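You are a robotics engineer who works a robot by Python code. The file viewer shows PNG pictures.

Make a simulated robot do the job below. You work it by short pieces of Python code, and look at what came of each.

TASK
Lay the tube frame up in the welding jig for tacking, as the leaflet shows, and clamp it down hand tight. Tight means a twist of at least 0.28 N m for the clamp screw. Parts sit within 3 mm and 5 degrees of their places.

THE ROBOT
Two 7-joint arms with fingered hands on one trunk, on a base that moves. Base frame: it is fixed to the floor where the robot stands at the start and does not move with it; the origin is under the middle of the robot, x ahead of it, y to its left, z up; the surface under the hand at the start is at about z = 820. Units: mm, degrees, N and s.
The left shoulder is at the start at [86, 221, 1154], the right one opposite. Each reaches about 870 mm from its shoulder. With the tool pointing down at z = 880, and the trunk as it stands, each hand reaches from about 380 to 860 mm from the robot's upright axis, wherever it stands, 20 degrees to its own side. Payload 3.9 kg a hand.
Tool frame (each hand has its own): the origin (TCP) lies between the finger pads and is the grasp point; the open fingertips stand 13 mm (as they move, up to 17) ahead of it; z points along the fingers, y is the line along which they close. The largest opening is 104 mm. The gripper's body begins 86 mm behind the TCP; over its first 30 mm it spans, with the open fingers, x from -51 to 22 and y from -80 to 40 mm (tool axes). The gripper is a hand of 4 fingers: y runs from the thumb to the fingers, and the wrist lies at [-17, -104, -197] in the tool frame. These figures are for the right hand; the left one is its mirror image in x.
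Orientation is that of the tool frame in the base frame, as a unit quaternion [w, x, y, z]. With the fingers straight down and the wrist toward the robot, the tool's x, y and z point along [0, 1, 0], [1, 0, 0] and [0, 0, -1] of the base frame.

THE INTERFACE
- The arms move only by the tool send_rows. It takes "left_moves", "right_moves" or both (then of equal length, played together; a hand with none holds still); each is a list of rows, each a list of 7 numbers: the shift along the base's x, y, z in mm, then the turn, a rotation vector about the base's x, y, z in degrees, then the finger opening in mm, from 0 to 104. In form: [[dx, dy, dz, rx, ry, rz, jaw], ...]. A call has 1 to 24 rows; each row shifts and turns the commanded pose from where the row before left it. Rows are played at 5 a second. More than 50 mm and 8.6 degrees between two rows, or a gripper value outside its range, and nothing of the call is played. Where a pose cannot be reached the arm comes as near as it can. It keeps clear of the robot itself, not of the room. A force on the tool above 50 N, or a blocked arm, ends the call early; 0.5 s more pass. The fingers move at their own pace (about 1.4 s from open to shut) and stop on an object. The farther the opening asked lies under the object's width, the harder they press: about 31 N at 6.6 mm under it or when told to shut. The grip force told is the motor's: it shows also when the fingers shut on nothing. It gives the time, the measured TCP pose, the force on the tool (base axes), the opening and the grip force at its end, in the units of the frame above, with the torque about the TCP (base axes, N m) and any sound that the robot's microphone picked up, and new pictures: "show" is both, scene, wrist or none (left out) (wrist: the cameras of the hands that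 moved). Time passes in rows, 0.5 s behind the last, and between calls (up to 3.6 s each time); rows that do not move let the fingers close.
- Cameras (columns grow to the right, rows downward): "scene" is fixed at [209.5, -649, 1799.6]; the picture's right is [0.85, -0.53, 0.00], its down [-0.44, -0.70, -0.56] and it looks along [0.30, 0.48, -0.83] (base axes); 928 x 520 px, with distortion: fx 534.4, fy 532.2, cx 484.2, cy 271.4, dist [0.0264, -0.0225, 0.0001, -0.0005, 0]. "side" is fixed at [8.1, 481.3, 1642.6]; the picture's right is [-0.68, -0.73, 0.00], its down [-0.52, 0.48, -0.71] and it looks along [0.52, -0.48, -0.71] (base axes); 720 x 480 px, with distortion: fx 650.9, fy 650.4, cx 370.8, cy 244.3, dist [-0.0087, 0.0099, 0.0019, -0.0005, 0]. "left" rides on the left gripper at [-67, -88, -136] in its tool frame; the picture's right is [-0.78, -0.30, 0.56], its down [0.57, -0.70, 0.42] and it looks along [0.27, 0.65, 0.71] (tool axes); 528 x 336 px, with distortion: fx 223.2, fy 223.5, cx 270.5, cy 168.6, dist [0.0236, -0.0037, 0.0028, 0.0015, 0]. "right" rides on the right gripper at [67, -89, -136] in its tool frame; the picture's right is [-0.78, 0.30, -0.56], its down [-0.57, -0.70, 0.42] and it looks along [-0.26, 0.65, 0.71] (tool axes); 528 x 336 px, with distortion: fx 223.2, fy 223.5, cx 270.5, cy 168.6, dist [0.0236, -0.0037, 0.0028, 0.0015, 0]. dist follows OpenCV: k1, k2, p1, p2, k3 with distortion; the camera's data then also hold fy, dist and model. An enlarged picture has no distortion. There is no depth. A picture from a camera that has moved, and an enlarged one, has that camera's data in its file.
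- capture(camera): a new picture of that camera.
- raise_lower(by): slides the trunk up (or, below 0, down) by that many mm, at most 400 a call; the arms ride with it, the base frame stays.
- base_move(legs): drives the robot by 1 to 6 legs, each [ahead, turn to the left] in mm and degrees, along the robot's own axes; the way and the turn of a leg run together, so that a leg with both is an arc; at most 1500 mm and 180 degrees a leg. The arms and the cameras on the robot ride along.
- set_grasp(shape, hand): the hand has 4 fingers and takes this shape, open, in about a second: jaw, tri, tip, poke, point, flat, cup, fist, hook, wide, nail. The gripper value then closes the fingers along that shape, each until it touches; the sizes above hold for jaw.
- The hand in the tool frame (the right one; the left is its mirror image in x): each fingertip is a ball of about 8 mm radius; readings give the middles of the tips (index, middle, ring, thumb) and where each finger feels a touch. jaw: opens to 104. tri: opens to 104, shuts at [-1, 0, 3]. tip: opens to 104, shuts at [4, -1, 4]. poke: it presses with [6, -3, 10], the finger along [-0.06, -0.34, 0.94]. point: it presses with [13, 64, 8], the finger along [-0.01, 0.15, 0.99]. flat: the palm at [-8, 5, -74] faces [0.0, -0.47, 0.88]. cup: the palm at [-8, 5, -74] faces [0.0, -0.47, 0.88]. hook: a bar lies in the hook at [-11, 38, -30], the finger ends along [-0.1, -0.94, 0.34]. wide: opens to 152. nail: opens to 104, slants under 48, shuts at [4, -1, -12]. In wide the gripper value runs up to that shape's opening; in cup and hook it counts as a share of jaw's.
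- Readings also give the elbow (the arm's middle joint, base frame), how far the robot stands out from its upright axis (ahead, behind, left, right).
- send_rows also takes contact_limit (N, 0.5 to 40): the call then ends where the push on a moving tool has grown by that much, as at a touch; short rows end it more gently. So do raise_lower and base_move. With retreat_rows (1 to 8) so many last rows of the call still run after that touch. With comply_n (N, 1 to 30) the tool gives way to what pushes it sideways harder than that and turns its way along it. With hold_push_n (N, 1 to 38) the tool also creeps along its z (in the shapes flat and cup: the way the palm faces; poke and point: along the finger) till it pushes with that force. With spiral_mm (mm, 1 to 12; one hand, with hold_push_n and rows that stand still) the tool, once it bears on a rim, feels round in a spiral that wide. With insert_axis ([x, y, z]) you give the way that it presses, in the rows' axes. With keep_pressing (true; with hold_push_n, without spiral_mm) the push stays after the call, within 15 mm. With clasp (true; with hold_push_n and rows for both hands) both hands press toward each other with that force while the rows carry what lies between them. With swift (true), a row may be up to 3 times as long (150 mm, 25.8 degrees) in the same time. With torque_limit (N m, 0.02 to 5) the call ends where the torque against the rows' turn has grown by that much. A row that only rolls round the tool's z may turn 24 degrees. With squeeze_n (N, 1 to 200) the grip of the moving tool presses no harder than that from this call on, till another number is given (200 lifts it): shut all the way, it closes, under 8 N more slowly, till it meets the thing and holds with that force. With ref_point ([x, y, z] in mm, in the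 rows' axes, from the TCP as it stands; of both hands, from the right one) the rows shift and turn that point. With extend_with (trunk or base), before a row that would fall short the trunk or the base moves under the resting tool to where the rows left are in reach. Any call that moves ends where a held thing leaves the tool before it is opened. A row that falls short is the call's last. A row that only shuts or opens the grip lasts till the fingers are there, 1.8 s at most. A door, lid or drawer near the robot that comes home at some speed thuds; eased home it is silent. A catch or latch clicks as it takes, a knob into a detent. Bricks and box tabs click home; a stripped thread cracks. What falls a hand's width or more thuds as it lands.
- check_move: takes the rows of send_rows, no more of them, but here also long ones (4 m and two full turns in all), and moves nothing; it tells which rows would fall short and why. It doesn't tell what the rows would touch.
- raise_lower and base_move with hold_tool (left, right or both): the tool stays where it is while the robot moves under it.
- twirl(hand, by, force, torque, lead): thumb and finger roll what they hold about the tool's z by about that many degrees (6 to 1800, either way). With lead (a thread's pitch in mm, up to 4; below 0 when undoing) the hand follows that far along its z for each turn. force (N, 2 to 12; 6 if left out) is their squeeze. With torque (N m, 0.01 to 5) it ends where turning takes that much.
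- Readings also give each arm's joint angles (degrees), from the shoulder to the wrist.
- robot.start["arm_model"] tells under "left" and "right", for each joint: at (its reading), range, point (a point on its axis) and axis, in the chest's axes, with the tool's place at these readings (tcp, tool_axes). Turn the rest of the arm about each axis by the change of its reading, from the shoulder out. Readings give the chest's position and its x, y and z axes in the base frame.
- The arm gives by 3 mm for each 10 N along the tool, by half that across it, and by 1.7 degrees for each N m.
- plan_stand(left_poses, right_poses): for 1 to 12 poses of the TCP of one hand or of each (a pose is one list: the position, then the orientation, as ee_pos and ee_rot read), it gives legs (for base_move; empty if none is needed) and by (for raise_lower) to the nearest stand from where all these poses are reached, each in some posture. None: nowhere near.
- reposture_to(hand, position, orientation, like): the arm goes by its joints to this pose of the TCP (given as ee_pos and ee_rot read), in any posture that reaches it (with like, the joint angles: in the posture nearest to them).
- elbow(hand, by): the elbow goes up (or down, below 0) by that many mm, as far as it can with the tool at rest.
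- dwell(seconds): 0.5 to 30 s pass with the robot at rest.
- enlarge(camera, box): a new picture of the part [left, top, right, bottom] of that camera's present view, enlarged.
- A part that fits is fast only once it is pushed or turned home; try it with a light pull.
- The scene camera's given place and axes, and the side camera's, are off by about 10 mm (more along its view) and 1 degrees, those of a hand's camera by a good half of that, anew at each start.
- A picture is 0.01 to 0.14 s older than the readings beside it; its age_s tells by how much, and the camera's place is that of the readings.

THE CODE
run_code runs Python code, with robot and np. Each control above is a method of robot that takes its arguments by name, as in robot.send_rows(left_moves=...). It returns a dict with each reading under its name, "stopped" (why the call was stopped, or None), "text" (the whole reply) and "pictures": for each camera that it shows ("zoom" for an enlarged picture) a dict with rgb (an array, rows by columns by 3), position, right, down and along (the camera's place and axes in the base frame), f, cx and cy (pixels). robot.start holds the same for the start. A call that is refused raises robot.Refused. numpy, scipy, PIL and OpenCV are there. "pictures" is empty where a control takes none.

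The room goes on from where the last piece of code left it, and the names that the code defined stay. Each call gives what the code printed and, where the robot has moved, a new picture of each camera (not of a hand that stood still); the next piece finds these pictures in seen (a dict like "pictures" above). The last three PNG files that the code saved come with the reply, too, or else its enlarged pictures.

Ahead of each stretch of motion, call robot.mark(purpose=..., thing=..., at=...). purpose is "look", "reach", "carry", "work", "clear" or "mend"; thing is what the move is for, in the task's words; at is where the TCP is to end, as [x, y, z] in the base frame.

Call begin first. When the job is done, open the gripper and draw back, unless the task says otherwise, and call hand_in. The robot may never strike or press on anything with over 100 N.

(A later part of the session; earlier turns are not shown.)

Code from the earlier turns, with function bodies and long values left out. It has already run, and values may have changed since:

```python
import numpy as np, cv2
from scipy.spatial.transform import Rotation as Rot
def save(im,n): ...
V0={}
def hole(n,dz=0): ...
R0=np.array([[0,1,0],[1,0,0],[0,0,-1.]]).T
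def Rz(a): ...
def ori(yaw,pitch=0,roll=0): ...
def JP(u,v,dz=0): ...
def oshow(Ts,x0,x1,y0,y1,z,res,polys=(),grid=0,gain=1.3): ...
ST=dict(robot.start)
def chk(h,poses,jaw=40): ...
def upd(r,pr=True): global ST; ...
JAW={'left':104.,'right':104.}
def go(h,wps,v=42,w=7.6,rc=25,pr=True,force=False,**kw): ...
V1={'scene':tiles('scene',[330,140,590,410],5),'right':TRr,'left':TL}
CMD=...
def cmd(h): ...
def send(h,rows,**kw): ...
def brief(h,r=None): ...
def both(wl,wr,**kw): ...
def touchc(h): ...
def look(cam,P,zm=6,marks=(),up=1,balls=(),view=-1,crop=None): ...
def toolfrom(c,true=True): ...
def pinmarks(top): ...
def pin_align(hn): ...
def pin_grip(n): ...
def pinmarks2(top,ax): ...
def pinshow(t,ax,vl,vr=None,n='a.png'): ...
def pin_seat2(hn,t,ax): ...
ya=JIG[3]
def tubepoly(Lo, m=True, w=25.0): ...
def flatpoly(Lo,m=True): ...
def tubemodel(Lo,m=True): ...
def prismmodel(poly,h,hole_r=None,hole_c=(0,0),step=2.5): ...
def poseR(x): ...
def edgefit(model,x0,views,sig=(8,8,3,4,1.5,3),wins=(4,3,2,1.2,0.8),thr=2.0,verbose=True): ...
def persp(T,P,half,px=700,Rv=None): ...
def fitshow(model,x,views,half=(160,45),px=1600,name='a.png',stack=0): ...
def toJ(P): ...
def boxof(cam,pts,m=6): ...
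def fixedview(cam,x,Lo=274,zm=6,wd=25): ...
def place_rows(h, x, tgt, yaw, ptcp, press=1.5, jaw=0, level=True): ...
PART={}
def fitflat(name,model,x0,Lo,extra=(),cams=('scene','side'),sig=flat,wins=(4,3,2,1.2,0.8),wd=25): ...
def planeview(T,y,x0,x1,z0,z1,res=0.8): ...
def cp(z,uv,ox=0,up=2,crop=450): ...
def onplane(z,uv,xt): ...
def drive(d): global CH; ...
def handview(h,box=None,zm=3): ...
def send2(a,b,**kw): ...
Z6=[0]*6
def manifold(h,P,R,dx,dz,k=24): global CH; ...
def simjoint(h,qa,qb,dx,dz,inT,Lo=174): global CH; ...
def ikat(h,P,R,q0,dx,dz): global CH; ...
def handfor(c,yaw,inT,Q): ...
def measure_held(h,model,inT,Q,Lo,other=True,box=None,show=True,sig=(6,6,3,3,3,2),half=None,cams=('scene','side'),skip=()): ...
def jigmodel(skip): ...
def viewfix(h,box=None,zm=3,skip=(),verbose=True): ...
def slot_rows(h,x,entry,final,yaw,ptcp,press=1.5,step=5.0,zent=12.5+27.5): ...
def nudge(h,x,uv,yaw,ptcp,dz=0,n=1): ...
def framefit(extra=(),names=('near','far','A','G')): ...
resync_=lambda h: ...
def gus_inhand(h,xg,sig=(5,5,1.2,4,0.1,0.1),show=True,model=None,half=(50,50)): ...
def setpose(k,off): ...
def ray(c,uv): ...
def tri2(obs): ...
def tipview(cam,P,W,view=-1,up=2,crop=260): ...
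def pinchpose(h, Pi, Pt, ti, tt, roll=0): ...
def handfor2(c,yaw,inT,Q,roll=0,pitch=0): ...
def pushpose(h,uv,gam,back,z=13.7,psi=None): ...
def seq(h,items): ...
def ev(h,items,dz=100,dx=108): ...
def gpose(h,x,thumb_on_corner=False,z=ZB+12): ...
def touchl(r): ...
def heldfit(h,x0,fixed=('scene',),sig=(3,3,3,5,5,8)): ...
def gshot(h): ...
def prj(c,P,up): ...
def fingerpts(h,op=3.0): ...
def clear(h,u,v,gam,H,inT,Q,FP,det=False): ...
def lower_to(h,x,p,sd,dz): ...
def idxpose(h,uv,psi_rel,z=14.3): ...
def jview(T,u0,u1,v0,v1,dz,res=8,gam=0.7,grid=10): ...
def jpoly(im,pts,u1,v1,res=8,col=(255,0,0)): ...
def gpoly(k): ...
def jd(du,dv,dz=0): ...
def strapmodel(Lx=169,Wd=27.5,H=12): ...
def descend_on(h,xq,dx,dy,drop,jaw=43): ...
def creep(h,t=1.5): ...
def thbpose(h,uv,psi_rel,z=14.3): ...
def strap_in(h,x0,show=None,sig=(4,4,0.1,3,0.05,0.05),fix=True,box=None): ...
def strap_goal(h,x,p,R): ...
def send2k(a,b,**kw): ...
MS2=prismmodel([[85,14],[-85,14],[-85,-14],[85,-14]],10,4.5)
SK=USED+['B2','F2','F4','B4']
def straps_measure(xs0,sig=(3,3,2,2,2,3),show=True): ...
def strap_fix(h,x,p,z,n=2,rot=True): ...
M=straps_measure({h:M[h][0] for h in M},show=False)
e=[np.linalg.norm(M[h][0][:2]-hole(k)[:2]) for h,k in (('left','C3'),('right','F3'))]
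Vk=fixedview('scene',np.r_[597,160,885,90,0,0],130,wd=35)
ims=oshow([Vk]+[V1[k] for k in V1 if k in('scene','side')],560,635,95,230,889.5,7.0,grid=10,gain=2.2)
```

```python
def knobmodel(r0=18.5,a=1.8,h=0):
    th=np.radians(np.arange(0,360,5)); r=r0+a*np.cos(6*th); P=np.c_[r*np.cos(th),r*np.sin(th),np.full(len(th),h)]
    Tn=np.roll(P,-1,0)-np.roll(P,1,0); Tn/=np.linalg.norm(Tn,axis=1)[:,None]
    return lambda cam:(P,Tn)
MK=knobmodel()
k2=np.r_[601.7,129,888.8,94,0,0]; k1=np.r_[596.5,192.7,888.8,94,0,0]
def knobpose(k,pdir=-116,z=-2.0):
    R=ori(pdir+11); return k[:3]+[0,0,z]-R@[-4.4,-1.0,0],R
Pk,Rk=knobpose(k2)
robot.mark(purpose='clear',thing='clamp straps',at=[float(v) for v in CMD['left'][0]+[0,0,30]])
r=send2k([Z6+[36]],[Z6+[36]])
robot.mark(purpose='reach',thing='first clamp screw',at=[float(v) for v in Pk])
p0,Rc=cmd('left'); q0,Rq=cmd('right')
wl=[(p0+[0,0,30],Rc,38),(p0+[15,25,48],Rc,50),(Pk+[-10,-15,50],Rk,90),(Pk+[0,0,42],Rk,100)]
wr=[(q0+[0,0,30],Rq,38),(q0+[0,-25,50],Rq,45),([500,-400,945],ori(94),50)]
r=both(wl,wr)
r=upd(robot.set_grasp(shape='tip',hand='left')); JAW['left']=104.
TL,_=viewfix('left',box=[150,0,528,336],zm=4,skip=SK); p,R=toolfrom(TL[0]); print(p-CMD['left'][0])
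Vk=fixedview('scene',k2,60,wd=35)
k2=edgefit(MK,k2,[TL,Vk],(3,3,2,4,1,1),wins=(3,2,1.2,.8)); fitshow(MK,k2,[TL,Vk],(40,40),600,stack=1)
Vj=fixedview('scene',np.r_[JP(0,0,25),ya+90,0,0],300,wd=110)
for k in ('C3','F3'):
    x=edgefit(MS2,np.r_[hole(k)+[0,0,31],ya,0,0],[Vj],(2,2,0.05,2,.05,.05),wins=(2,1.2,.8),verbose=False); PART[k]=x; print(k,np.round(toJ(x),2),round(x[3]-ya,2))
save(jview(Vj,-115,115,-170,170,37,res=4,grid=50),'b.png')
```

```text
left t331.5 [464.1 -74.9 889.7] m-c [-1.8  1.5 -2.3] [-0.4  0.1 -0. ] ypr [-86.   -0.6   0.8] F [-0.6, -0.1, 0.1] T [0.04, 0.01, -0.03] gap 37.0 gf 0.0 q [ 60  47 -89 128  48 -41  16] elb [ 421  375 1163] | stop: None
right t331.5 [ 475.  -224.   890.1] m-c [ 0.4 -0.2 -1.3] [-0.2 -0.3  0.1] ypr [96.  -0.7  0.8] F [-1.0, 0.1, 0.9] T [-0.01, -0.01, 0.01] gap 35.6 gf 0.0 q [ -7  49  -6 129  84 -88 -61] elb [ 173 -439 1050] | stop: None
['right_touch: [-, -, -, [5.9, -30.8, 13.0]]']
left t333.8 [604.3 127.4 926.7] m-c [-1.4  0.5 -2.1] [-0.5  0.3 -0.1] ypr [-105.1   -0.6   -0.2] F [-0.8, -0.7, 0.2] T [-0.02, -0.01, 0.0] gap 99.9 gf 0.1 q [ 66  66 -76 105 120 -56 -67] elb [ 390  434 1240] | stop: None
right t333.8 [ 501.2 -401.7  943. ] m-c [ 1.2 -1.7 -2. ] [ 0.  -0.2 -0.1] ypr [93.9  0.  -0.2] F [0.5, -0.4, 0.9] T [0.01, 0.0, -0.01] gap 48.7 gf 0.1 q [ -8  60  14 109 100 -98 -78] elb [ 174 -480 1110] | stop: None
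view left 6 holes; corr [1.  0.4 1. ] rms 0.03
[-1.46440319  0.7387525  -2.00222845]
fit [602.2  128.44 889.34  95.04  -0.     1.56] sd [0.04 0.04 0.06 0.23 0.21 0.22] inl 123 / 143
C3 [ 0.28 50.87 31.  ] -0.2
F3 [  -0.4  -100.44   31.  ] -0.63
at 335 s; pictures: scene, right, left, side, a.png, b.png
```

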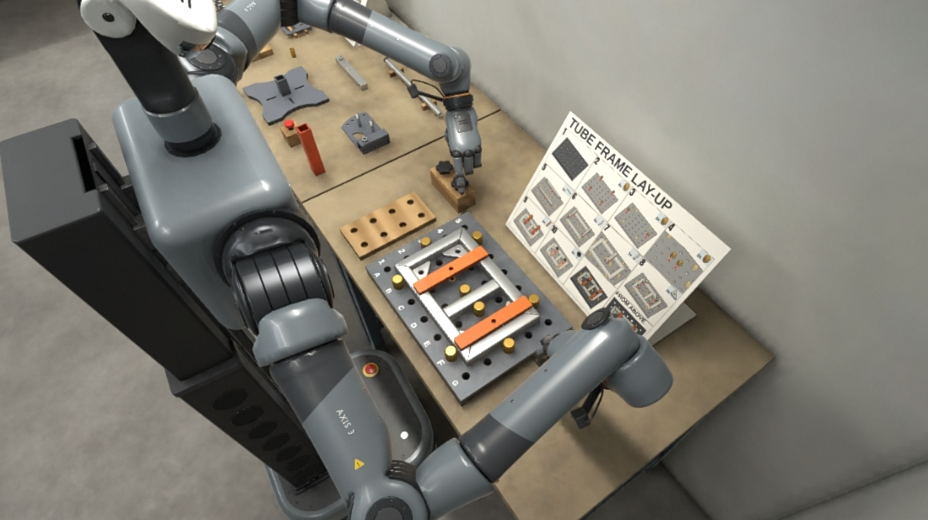

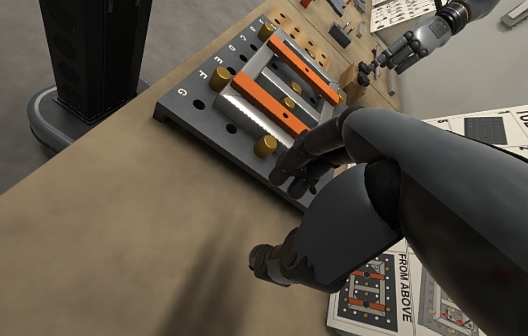

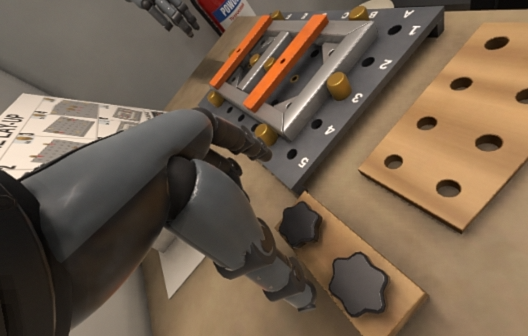

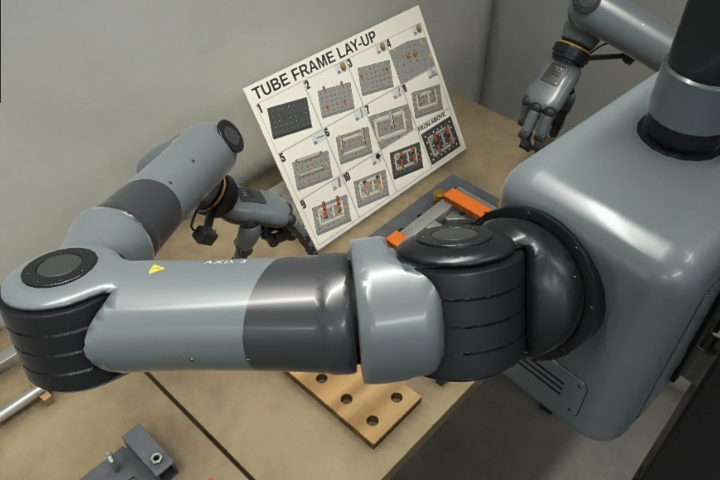

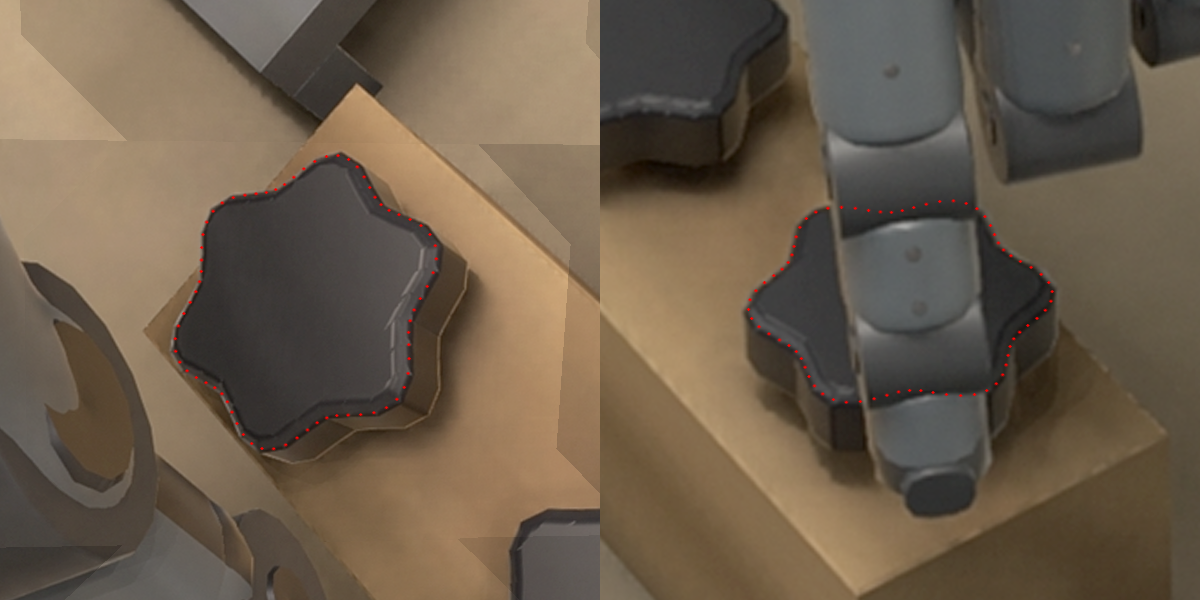

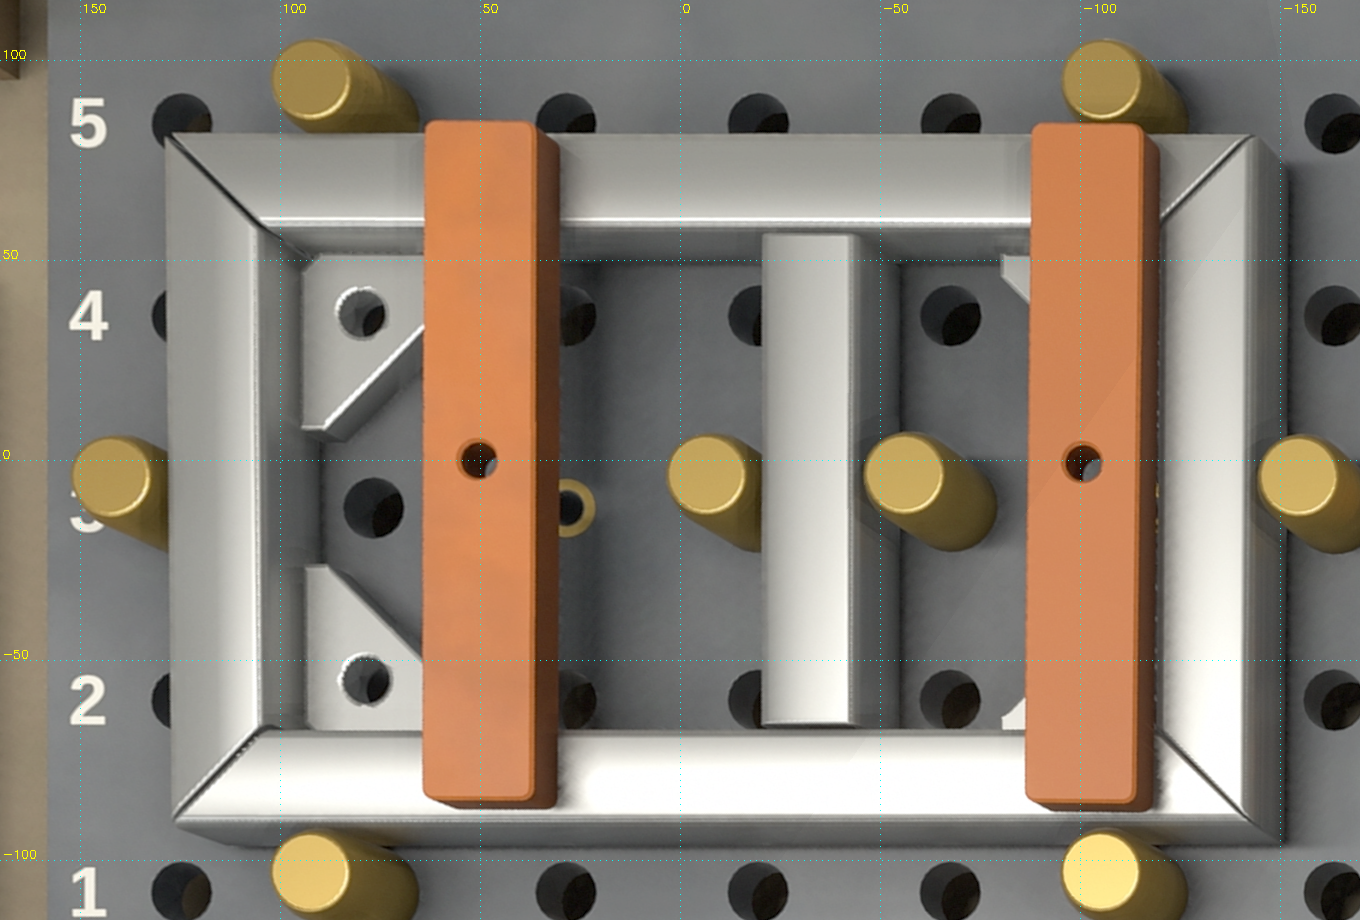

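```python
Pk,Rk=knobpose(k2,-115,-1.3); off=p-CMD['left'][0]; Rcor=Rk@R.T@CMD['left'][1]
r=go('left',[(Pk-off+[0,0,20],Rcor,50)]); r=upd(robot.dwell(seconds=0.5))
TL,_=viewfix('left',box=[150,0,528,336],zm=4,skip=SK); p,R=toolfrom(TL[0]); print(p-CMD['left'][0],ST['left_fingertips'])
k2b=edgefit(MK,k2,[TL],(2,2,0.2,3,1,1),wins=(2,1.2,.8))
W=p+np.array(ST['left_fingertips'])@R.T; print(np.round((W[[0,3]]-k2b[:3])@Rz(k2b[3]-210),1))
d=Pk-p+(k2b[:3]-k2[:3]); print(d)
r=send('left',[[d[0]*.6,d[1]*.6,d[2]*.4,0,0,0,50],[d[0]*.4,d[1]*.4,d[2]*.4,0,0,0,50],[0,0,d[2]*.2,0,0,0,50]],contact_limit=3); brief('left'); print(touchl(r))
TL,_=viewfix('left',box=[150,0,528,336],zm=4,skip=SK); p,R=toolfrom(TL[0])
k2b=edgefit(MK,k2,[TL],(2,2,0.2,3,1,1),wins=(2,1.2,.8)); fitshow(MK,k2b,[TL],(45,45),600,stack=1)
W=p+np.array(ST['left_fingertips'])@R.T; print(np.round((W[[0,3]]-k2b[:3])@Rz(k2b[3]-210),1))
```

```text
left t336.2 [606.5 125.8 908.6] m-c [-1.2  0.1 -1.4] [-0.3  0.1  0. ] ypr [-1.04e+02  1.00e-01  1.00e-01] F [-0.3, -0.4, 0.2] T [0.02, -0.01, 0.0] gap 50.5 gf 4.6 q [ 65  65 -77 104 117 -55 -66] elb [ 392  433 1233] | stop: None
view left 6 holes; corr [0.  0.1 1.2] rms 0.04
[-1.58043976  1.1073706  -1.23753405] [[-9.4, 32.3, 4.0], [10.9, -2.3, -46.0], [30.9, -7.8, -54.2], [0.5, -33.7, 3.5]]
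fit [ 6.0209e+02  1.2826e+02  8.8945e+02  9.4830e+01 -1.2000e-01  8.4000e-01] sd [0.07 0.13 0.19 0.33 0.3  0.44] inl 59 / 68
[[ 33.1   1.3  15.3]
 [-33.5  -1.8  15.9]]
[ 3.86293091e-03 -5.45952344e-01 -2.06459635e+01]
left t337.9 [608.1 125.8 887.9] m-c [ 0.4  0.7 -1.5] [-0.3  0.1  0. ] ypr [-1.04e+02  1.00e-01  1.00e-01] F [0.1, 1.1, -0.1] T [-0.01, -0.01, -0.01] gap 49.9 gf 0.0 q [ 63  63 -77 102 116 -54 -68] elb [ 398  427 1221] | stop: None
[]
view left 9 holes; corr [ 0.   0.8 -0. ]
fit [6.0186e+02 1.2838e+02 8.8936e+02 9.4480e+01 1.2000e-01 1.1700e+00] sd [0.07 0.16 0.19 0.41 0.3  0.45] inl 57 / 72
[[ 33.4   3.3  -5.9]
 [-33.2  -0.3  -5.3]]
at 338 s; pictures: scene, left, side, a.png
```

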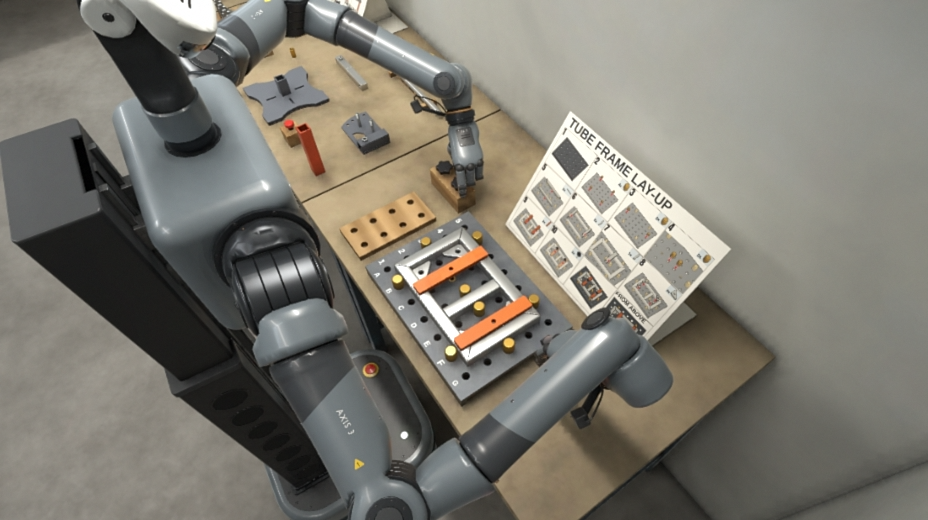

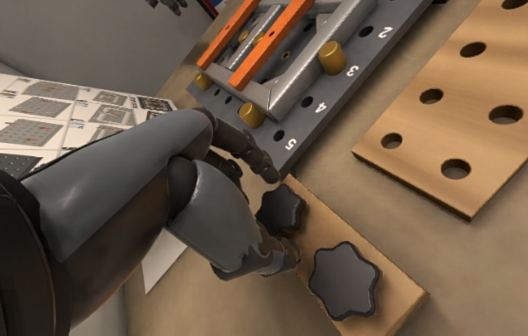

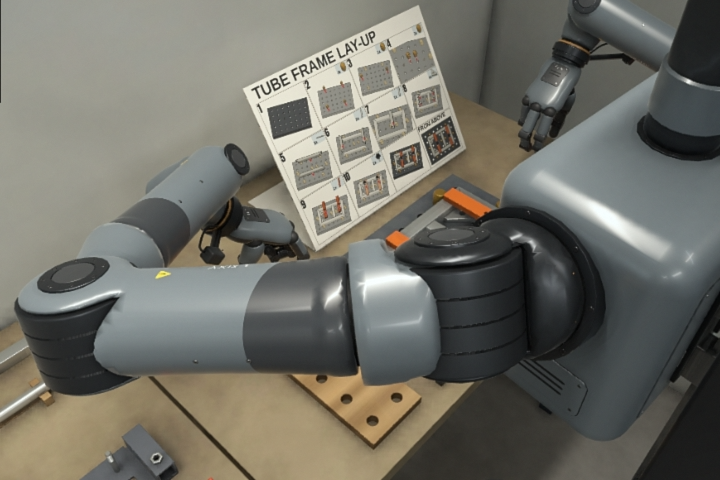

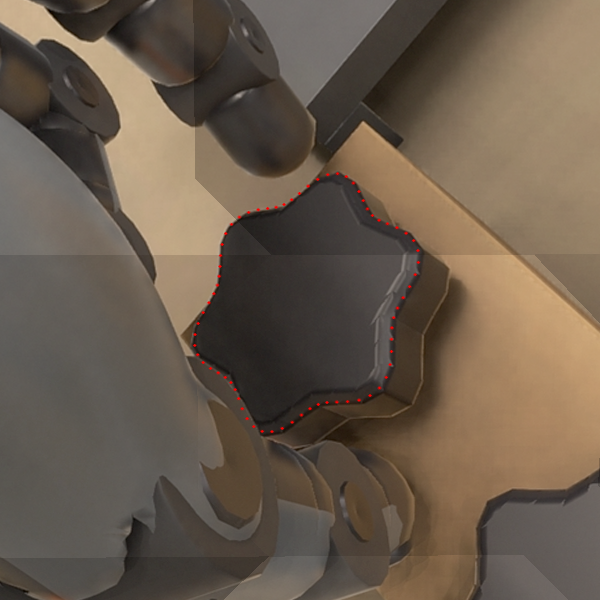

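```python
d=Rz(k2b[3]-210)@[0,-1.4,0.3]
r=send('left',[[*d,0,0,0,42],Z6+[0],Z6+[0]],squeeze_n=10); brief('left'); print(ST['left_fingertips'],touchl(r))
robot.mark(purpose='carry',thing='first clamp screw to F3',at=[float(v) for v in hole('F3')+[0,0,66]])
r=send('left',[[0,0,6,0,0,0,0],[0,0,14,0,0,0,0],[0,0,18,0,0,0,0],[0,0,18,0,0,0,0],[0,0,16,0,0,0,0]]); brief('left'); print(ST['left_fingertips'],touchl(r))
TL,_=viewfix('left',box=[150,0,528,336],zm=4,skip=SK); p,R=toolfrom(TL[0])
kh=edgefit(MK,k2b+[0,0,72,0,0,0],[TL,fixedview('scene',k2b+[0,0,72,0,0,0],60)],(3,3,3,4,3,3),wins=(3,2,1.2,.8)); print('in tool',np.round(R.T@(kh[:3]-p),1))
ims=[]
for cam,vw in (('scene',-1),('side',-1),('left',TL[0]['view']),('right',-2)):
    im,z=look(cam,kh[:3]-[0,0,35],6,up=2 if cam!='left' else 1,view=vw,crop=230); ims.append(im)
save(np.hstack(ims),'a.png')
```

```text
left t339.4 [608.1 125.3 887.5] m-c [ 1.7 -0.4 -2.2] [-0.3  0.1  0. ] ypr [-1.04e+02  1.00e-01  1.00e-01] F [0.4, 1.0, -0.3] T [0.01, 0.0, 0.01] gap 36.5 gf 10.1 q [ 63  63 -77 102 116 -54 -68] elb [ 394  429 1220] | stop: None
[[-8.6, 23.7, 3.3], [10.2, -2.9, -49.4], [29.8, -6.9, -56.8], [0.8, -26.4, 2.8]] ['left_touch: [[-8.4, 19.7, 3.9], -, -, [0.8, -19.7, 2.9]]']
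left t340.9 [606.6 126.7 960.3] m-c [ 0.2  1.  -1.4] [-0.3 -0.1  0. ] ypr [-1.04e+02  1.00e-01  2.00e-01] F [0.7, 0.4, -0.8] T [-0.01, -0.01, 0.0] gap 33.3 gf 9.9 q [ 68  69 -74 108 120 -58 -63] elb [ 385  436 1259] | stop: None
[[-8.6, 23.7, 3.3], [10.8, -2.7, -56.8], [30.1, -5.3, -64.8], [0.8, -26.4, 2.8]] ['left_touch: [[-9.5, 19.5, 4.3], -, -, [1.7, -20.0, 3.1]]']
view left 7 holes; corr [-0.3  0.7  0.6] rms 0.02
fit [ 6.0180e+02  1.2751e+02  9.6176e+02  9.0450e+01 -1.1000e+00 -2.8000e-01] sd [0.05 0.05 0.06 0.29 0.22 0.3 ] inl 80 / 114
in tool [-4.4  0.8 -1.8]
at 341 s; pictures: scene, left, side, a.png
```

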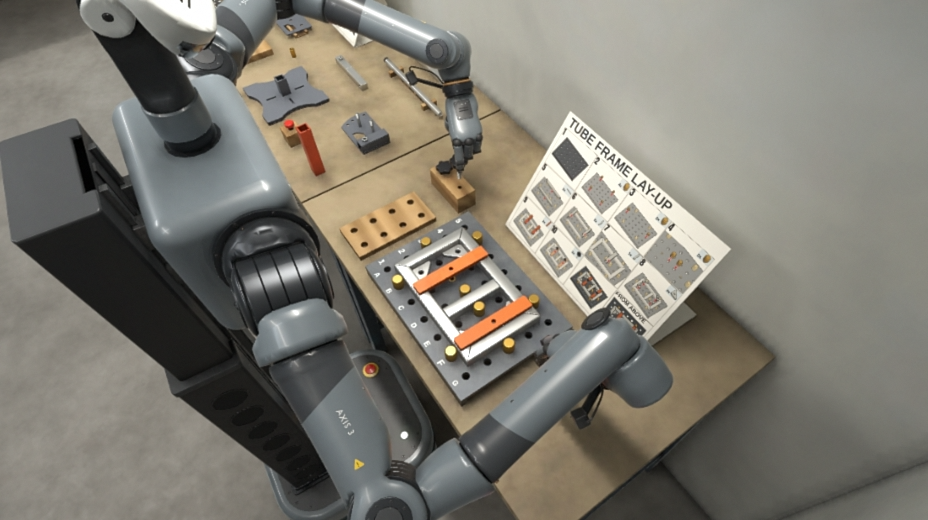

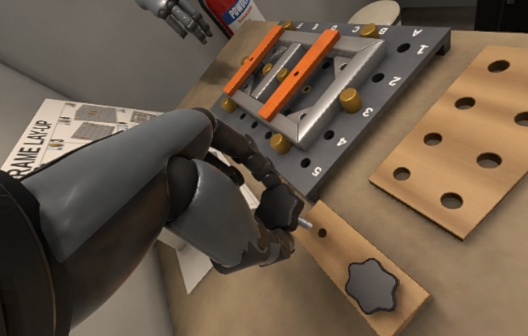

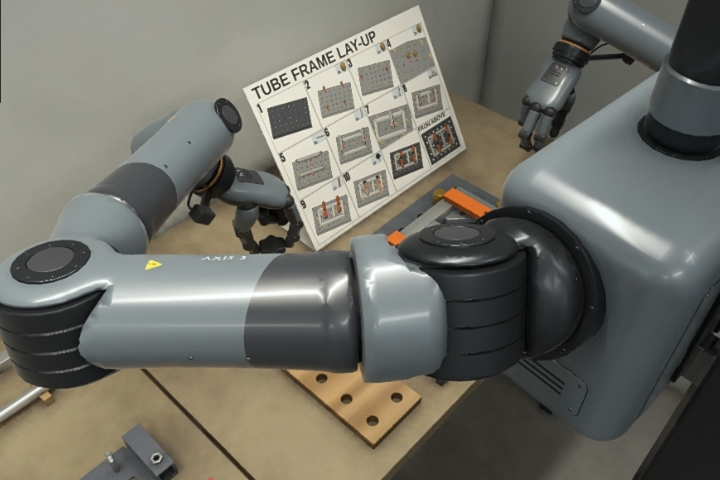

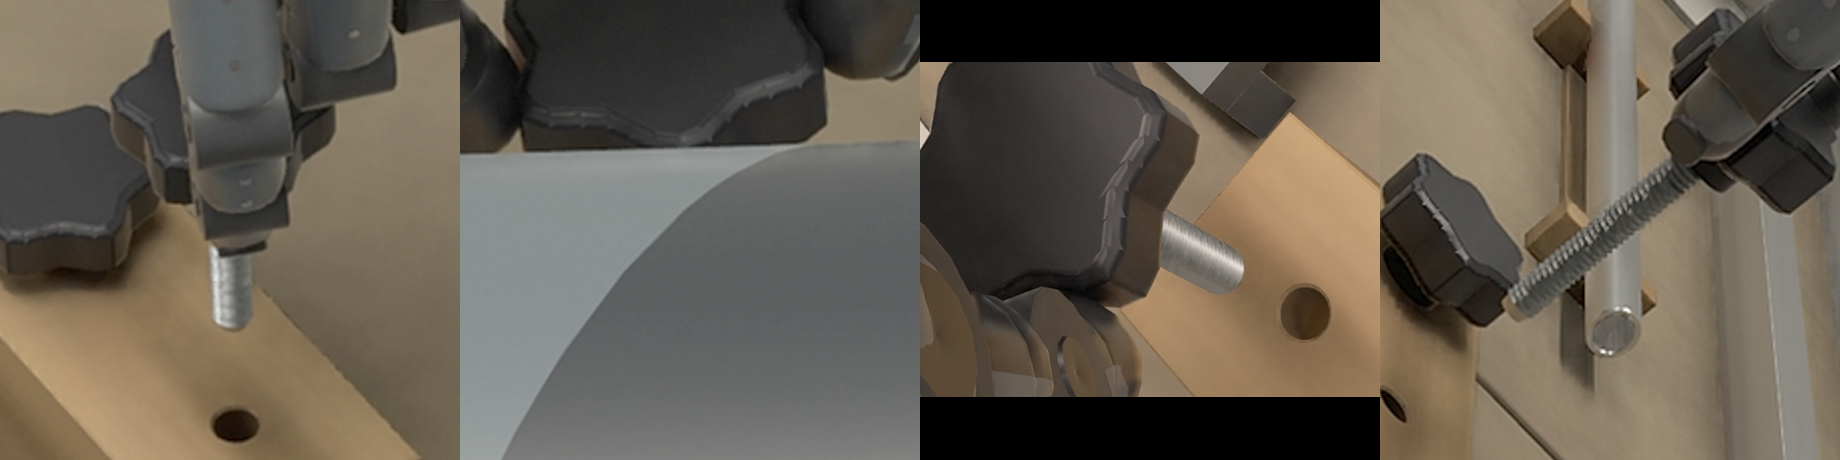

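```python
def screwmodel(Ls,r=3.9,z0=-26,knob=True):
    K=MK(None)
    def f(cam):
        P=[];Tn=[]; d=cam[:2]/np.linalg.norm(cam[:2]); n=np.array([-d[1],d[0]])
        for z in np.arange(z0,-Ls+2,-1.5):
            for s in (1,-1): P.append([*(n*r*s),z]); Tn.append([0,0,1])
        for a in np.radians(np.arange(-60,61,12)):
            e=d*np.cos(a)+n*np.sin(a); P.append([*(e*(r-0.4)),-Ls+0.3]); Tn.append([-e[1],e[0],0])
        P=np.array(P);Tn=np.array(Tn,float)
        return (np.vstack([P,K[0]]),np.vstack([Tn,K[1]])) if knob else (P,Tn)
    return f
TR,_=viewfix('right',box=[150,0,420,200],zm=4,skip=SK)
zr=robot.enlarge(camera='right',box=[340,25,428,81])['pictures']['zoom']; zr['cam']='right'; zr['view']=TR[0]['view']
Vs=fixedview('scene',kh-[0,0,35,0,0,0],60,wd=30)
ims=[]
for T_ in ([zr],TL,Vs):
    im,prf=persp(T_,kh[:3]-[0,0,45],(40,40),600,None)
    for z in range(-10,-85,-5):
        u=prf((kh[:3]+poseR(kh)@[0,0,z])[None])[0]; cv2.circle(im,(int(u[0]),int(u[1])),2,(255,0,0),-1)
        if z%10==0: cv2.putText(im,str(z),(int(u[0])+6,int(u[1])),0,0.4,(255,255,0),1)
    ims.append(im)
save(np.hstack(ims),'a.png')
```

```text
view right 7 holes; corr [-0.4  1.1 -0.7]
at 341 s; pictures: a.png
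```

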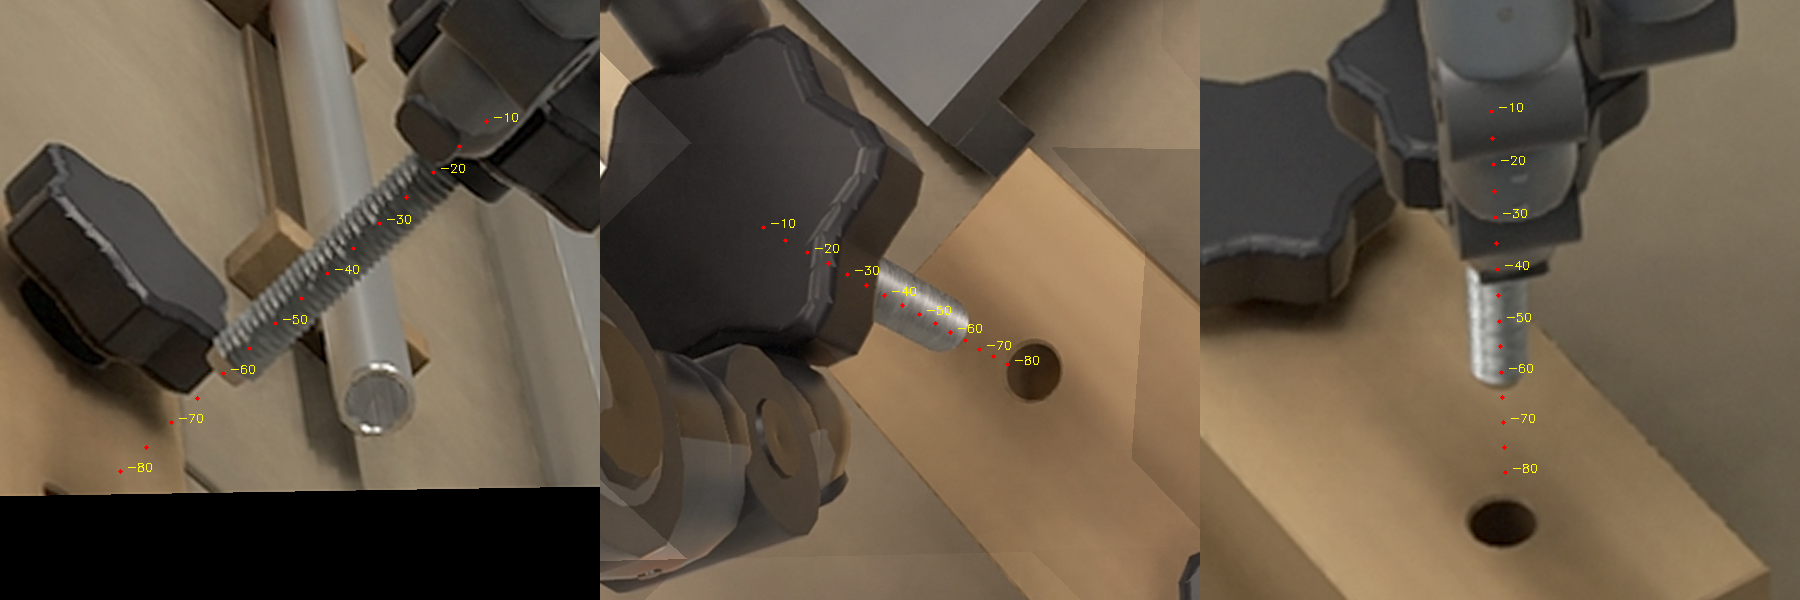

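```python
for Ls in (58.5,59.5,60.5):
    xs_=edgefit(screwmodel(Ls),kh,[TL,Vs,TR],(2,2,1,4,3,3),wins=(2,1.2,.8))
MSC=screwmodel(59.5); kh=edgefit(MSC,kh,[TL,Vs,TR],(2,2,1,4,3,3),wins=(2,1.2,.8))
inK=R.T@(kh[:3]-p); QK=R.T@poseR(kh); print(inK, 'axis in tool',QK[:,2])
fitshow(MSC,kh,[TL,Vs,TR],(70,70),600,stack=1)
PF,RF=handfor(hole('F3')+[0,0,37+59.5+6],kh[3]-15,inK,QK); print(PF,Rot.from_matrix(RF@R0.T).as_euler('ZYX',degrees=True))
p0,Rc=cmd('left')
wps=[(p0+[-25,-50,14],Rc,0),(PF+[8,25,14],RF,0),(PF,RF,0)]
print(chk('left',[(w[0],w[1]) for w in wps]+[(PF-[0,0,48],RF),(PF-[0,0,48],Rz(-60)@RF)],0)['text'][:400])
```

```text
fit [ 6.0155e+02  1.2748e+02  9.6198e+02  8.9910e+01 -8.0000e-01 -2.2000e-01] sd [0.04 0.04 0.03 0.27 0.07 0.06] inl 226 / 301
fit [ 6.0157e+02  1.2749e+02  9.6190e+02  9.0080e+01 -6.2000e-01 -1.9000e-01] sd [0.04 0.04 0.03 0.27 0.08 0.06] inl 224 / 291
fit [ 6.0146e+02  1.2752e+02  9.6215e+02  8.9730e+01 -1.3300e+00 -3.6000e-01] sd [0.04 0.05 0.03 0.28 0.08 0.06] inl 215 / 295
fit [ 6.0157e+02  1.2749e+02  9.6190e+02  9.0080e+01 -6.2000e-01 -1.9000e-01] sd [0.04 0.04 0.03 0.27 0.08 0.06] inl 224 / 291
[-4.61128904  0.86838517 -1.97550188] axis in tool [ 2.60936191e-04  9.36109973e-03 -9.99956150e-01]
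[ 482.31632334 -226.27983088  953.36718436] [-1.18968192e+02 -5.36359340e-01  1.49511977e-02]
every row is in reach
left fingertips at the last pose, as now bent (base frame): [[457.0, -217.0, 900.0], [485.0, -237.0, 961.0], [488.0, -255.0, 969.0], [508.0, -226.0, 901.0]]
at 341 s; pictures: scene, side, a.png
```

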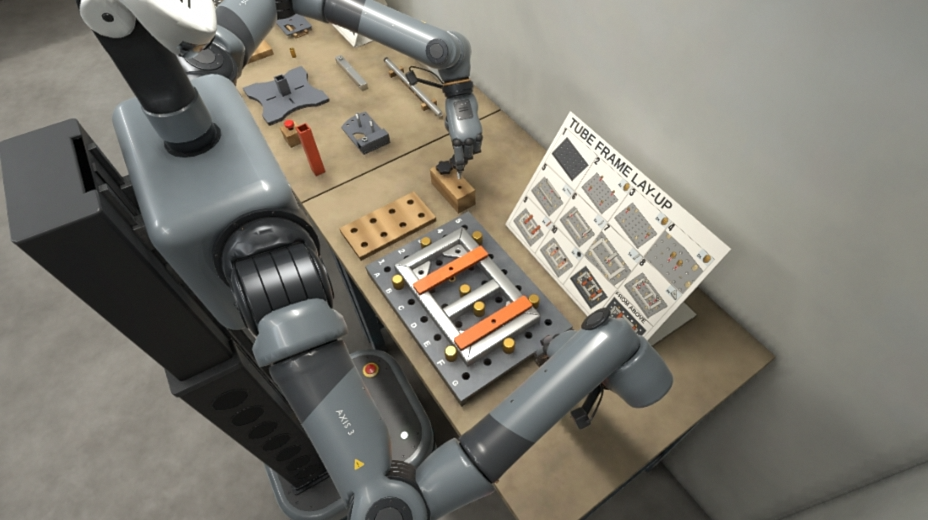

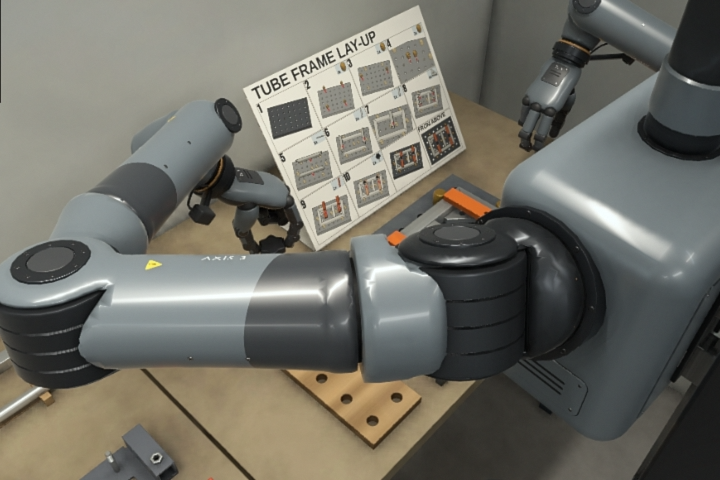

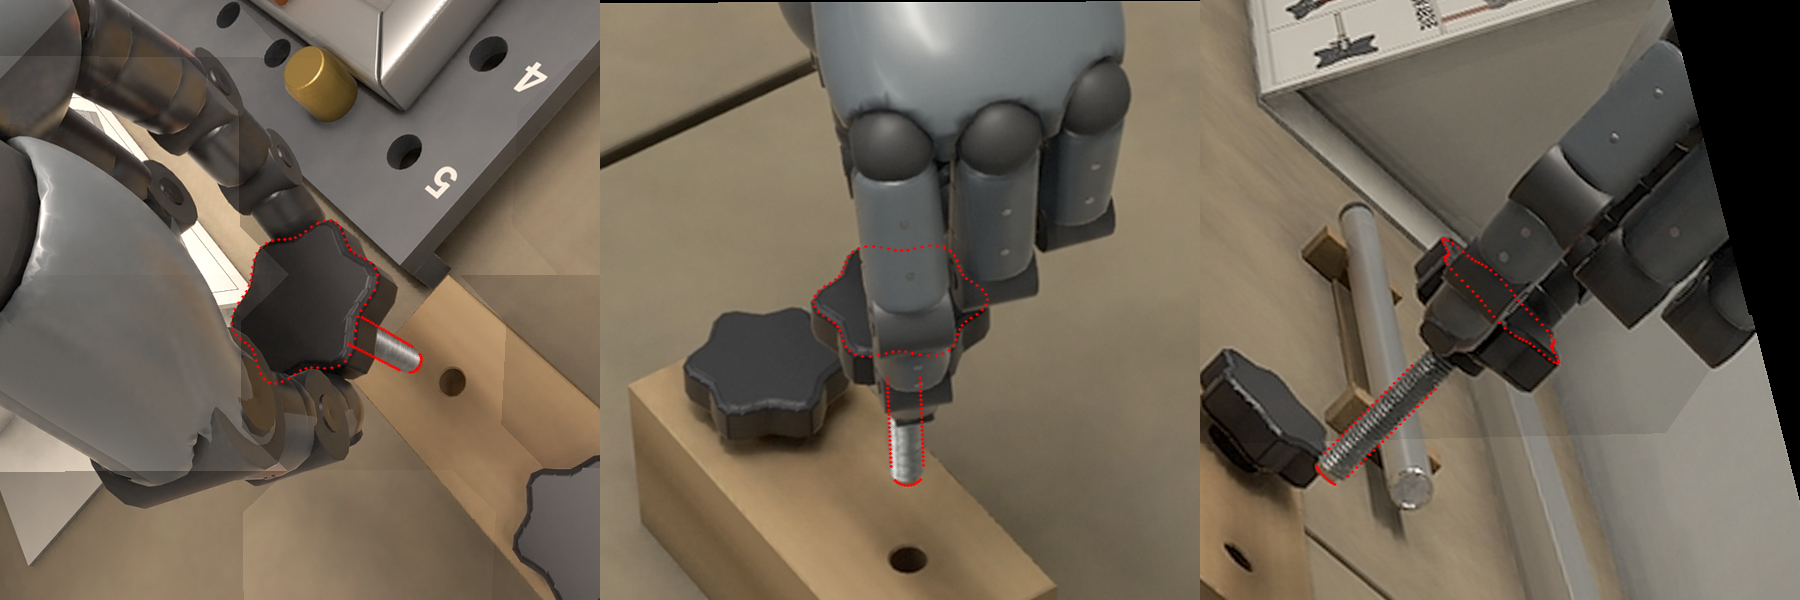

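```python
r=go('left',wps,v=38)
def screw_measure(x0=None,sig=(3,3,2,4,3,3),model=None,show=True,cams=('scene',)):
    TL,_=viewfix('left',box=[170,60,528,336],zm=4,skip=SK+['C3','F3']); p,R=toolfrom(TL[0])
    TR,_=viewfix('right',box=[150,0,420,200],zm=5,skip=SK+['C3','F3'])
    if x0 is None: x0=np.r_[p+R@inK,Rot.from_matrix(R@QK).as_euler('ZYX',degrees=True)]
    V=[TL,TR]+[fixedview(c,x0-[0,0,30,0,0,0],60,wd=30) for c in cams]; model=model or MSC
    x=edgefit(model,x0,V,sig,wins=(2,1.2,.8)); tip=x[:3]+poseR(x)@[0,0,-59.5]
    print('knob',np.round(toJ(x),2),'tip',np.round(toJ(tip),2),'in tool',np.round(R.T@(x[:3]-p),1),'true-cmd',np.round(p-CMD['left'][0],1))
    if show: fitshow(model,x,V,(75,75),600,stack=1)
    return x,tip,p,R,V
x,tip,p,R,V=screw_measure()
xs_=edgefit(MS2,PART['F3'],V,(2,2,0.05,2,.05,.05),wins=(2,1.2,.8)); print(np.round(toJ(xs_),2))
```

```text
left t343.8 [ 482.8 -223.8  951.8] m-c [ 0.5  2.5 -1.6] [-0.3  0.1  0. ] ypr [-1.19e+02 -8.00e-01  1.00e-01] F [0.3, -0.6, -0.3] T [0.03, 0.01, 0.0] gap 34.7 gf 9.2 q [ 83  17 -82  95 103 -48 -34] elb [ 486  199 1223] | stop: None
view left 7 holes; corr [-0.2  0.3  0.4]
view right 8 holes; corr [-0.4  1.3 -0.9]
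fit [ 4.7777e+02 -2.2302e+02  9.5361e+02  7.5740e+01  2.6000e-01  6.0000e-02] sd [0.05 0.05 0.04 0.3  0.08 0.07] inl 196 / 260
knob [ 4.0000e-02 -9.8230e+01  1.0077e+02] tip [ -0.11 -98.47  41.27] in tool [-4.8  0.8 -2. ] true-cmd [ 0.   1.6 -1.7]
fit [ 4.7754e+02 -2.2528e+02  8.8400e+02  3.8000e+00  3.0000e-02  4.0000e-02] sd [0.03 0.02 0.02 0.02 0.02 0.04] inl 465 / 495
[  -0.37 -100.46   31.15]
at 344 s; pictures: scene, left, side, a.png
```

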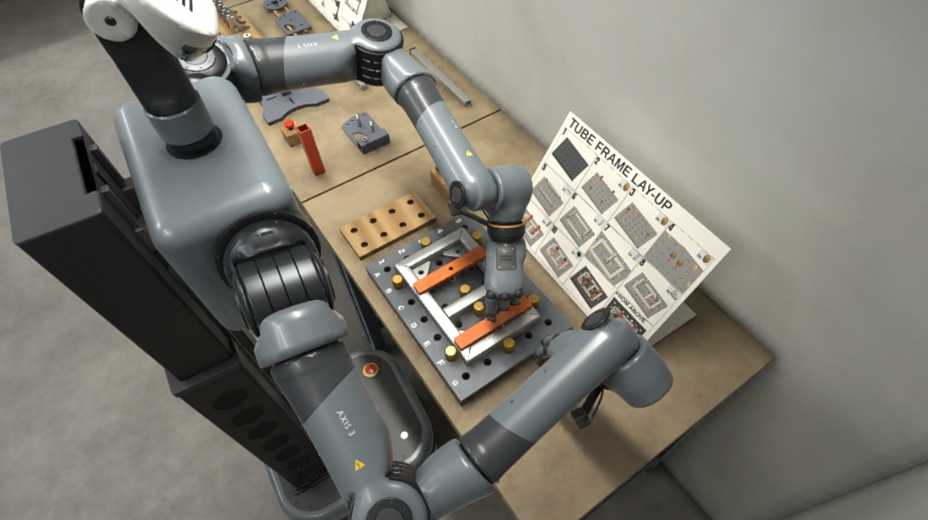

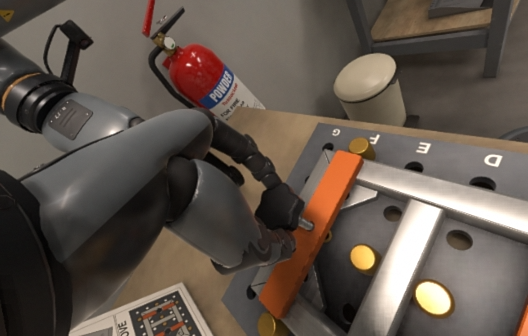

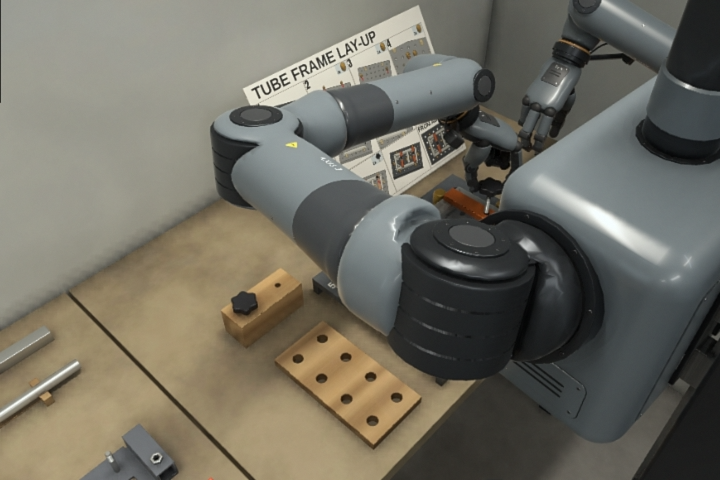

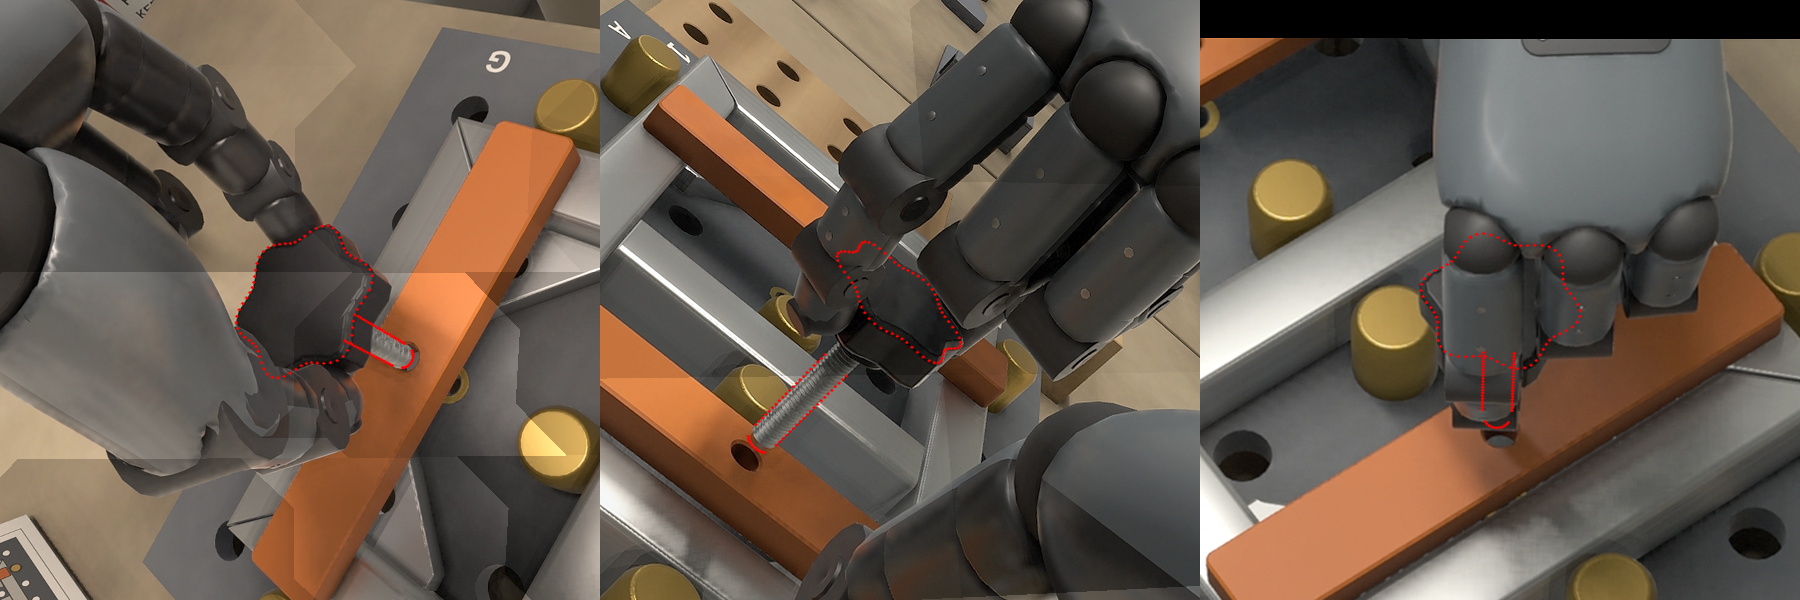

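```python
MSC=screwmodel(58.8)
r=send('left',[jd(-0.15,-1.8,-2.5)+[0,0,0,0]]); brief('left')
x,tip,p,R,V=screw_measure(show=False); e=np.array([-0.3,-100.35])-toJ(tip)[:2]; print(e)
if np.linalg.norm(e)<1.2:
    r=send('left',[jd(e[0],e[1],-1.5)+[0,0,0,0],[0,0,-3,0,0,0,0],[0,0,-6,0,0,0,0],[0,0,-10,0,0,0,0],[0,0,-10,0,0,0,0]],contact_limit=3); brief('left')
    x,tip,p,R,V=screw_measure()
    xs_=edgefit(MS2,PART['F3'],V,(2,2,0.05,2,.05,.05),wins=(2,1.2,.8)); print(np.round(toJ(xs_),2))
```

```text
left t344.2 [ 483.6 -227.4  950. ] m-c [ 1.3  0.7 -0.9] [-0.4  0.1  0.1] ypr [-1.189e+02 -9.000e-01  1.000e-01] F [-0.2, -0.6, -0.3] T [0.04, 0.01, -0.02] gap 34.7 gf 9.5 q [ 83  17 -82  95 103 -48 -34] elb [ 483  197 1223] | stop: None
view left 7 holes; corr [ 0.8 -0.2  0.7]
view right 7 holes; corr [-0.3  1.3 -0.8]
fit [ 4.7882e+02 -2.2498e+02  9.5132e+02  7.6010e+01 -1.0000e-02  2.4000e-01] sd [0.05 0.04 0.04 0.29 0.07 0.06] inl 201 / 263
knob [   0.94 -100.26   98.47] tip [   0.7  -100.17   38.97] in tool [-4.6  0.9 -1.8] true-cmd [ 1.   1.6 -1.3]
[-1.00433719 -0.17590696]
left t346.1 [ 482.  -227.6  917.8] m-c [ 0.7  0.7 -2.6] [-0.4  0.1  0.1] ypr [-1.189e+02 -9.000e-01  1.000e-01] F [0.0, -0.9, 0.0] T [-0.02, -0.01, -0.01] gap 34.7 gf 10.4 q [ 80  15 -84  92 101 -46 -36] elb [ 483  193 1202] | stop: None
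view left 7 holes; corr [ 0.9 -0.2 -0.2]
view right 4 holes; corr [-0.2  1.2 -0.8]
fit [ 4.7725e+02 -2.2654e+02  9.1928e+02  7.5490e+01 -6.5000e-01 -3.6000e-01] sd [0.04 0.04 0.05 0.26 0.1  0.09] inl 144 / 190
knob [  -0.75 -101.7    66.43] tip [  -0.18 -101.18    6.93] in tool [-4.8  1.  -1.7] true-cmd [ 0.6  0.3 -2.8]
fit [ 4.7754e+02 -2.2520e+02  8.8406e+02  3.8100e+00  3.0000e-02  4.0000e-02] sd [0.03 0.02 0.02 0.02 0.02 0.04] inl 375 / 420
[  -0.36 -100.38   31.21]
at 346 s; pictures: scene, left, side, a.png
```

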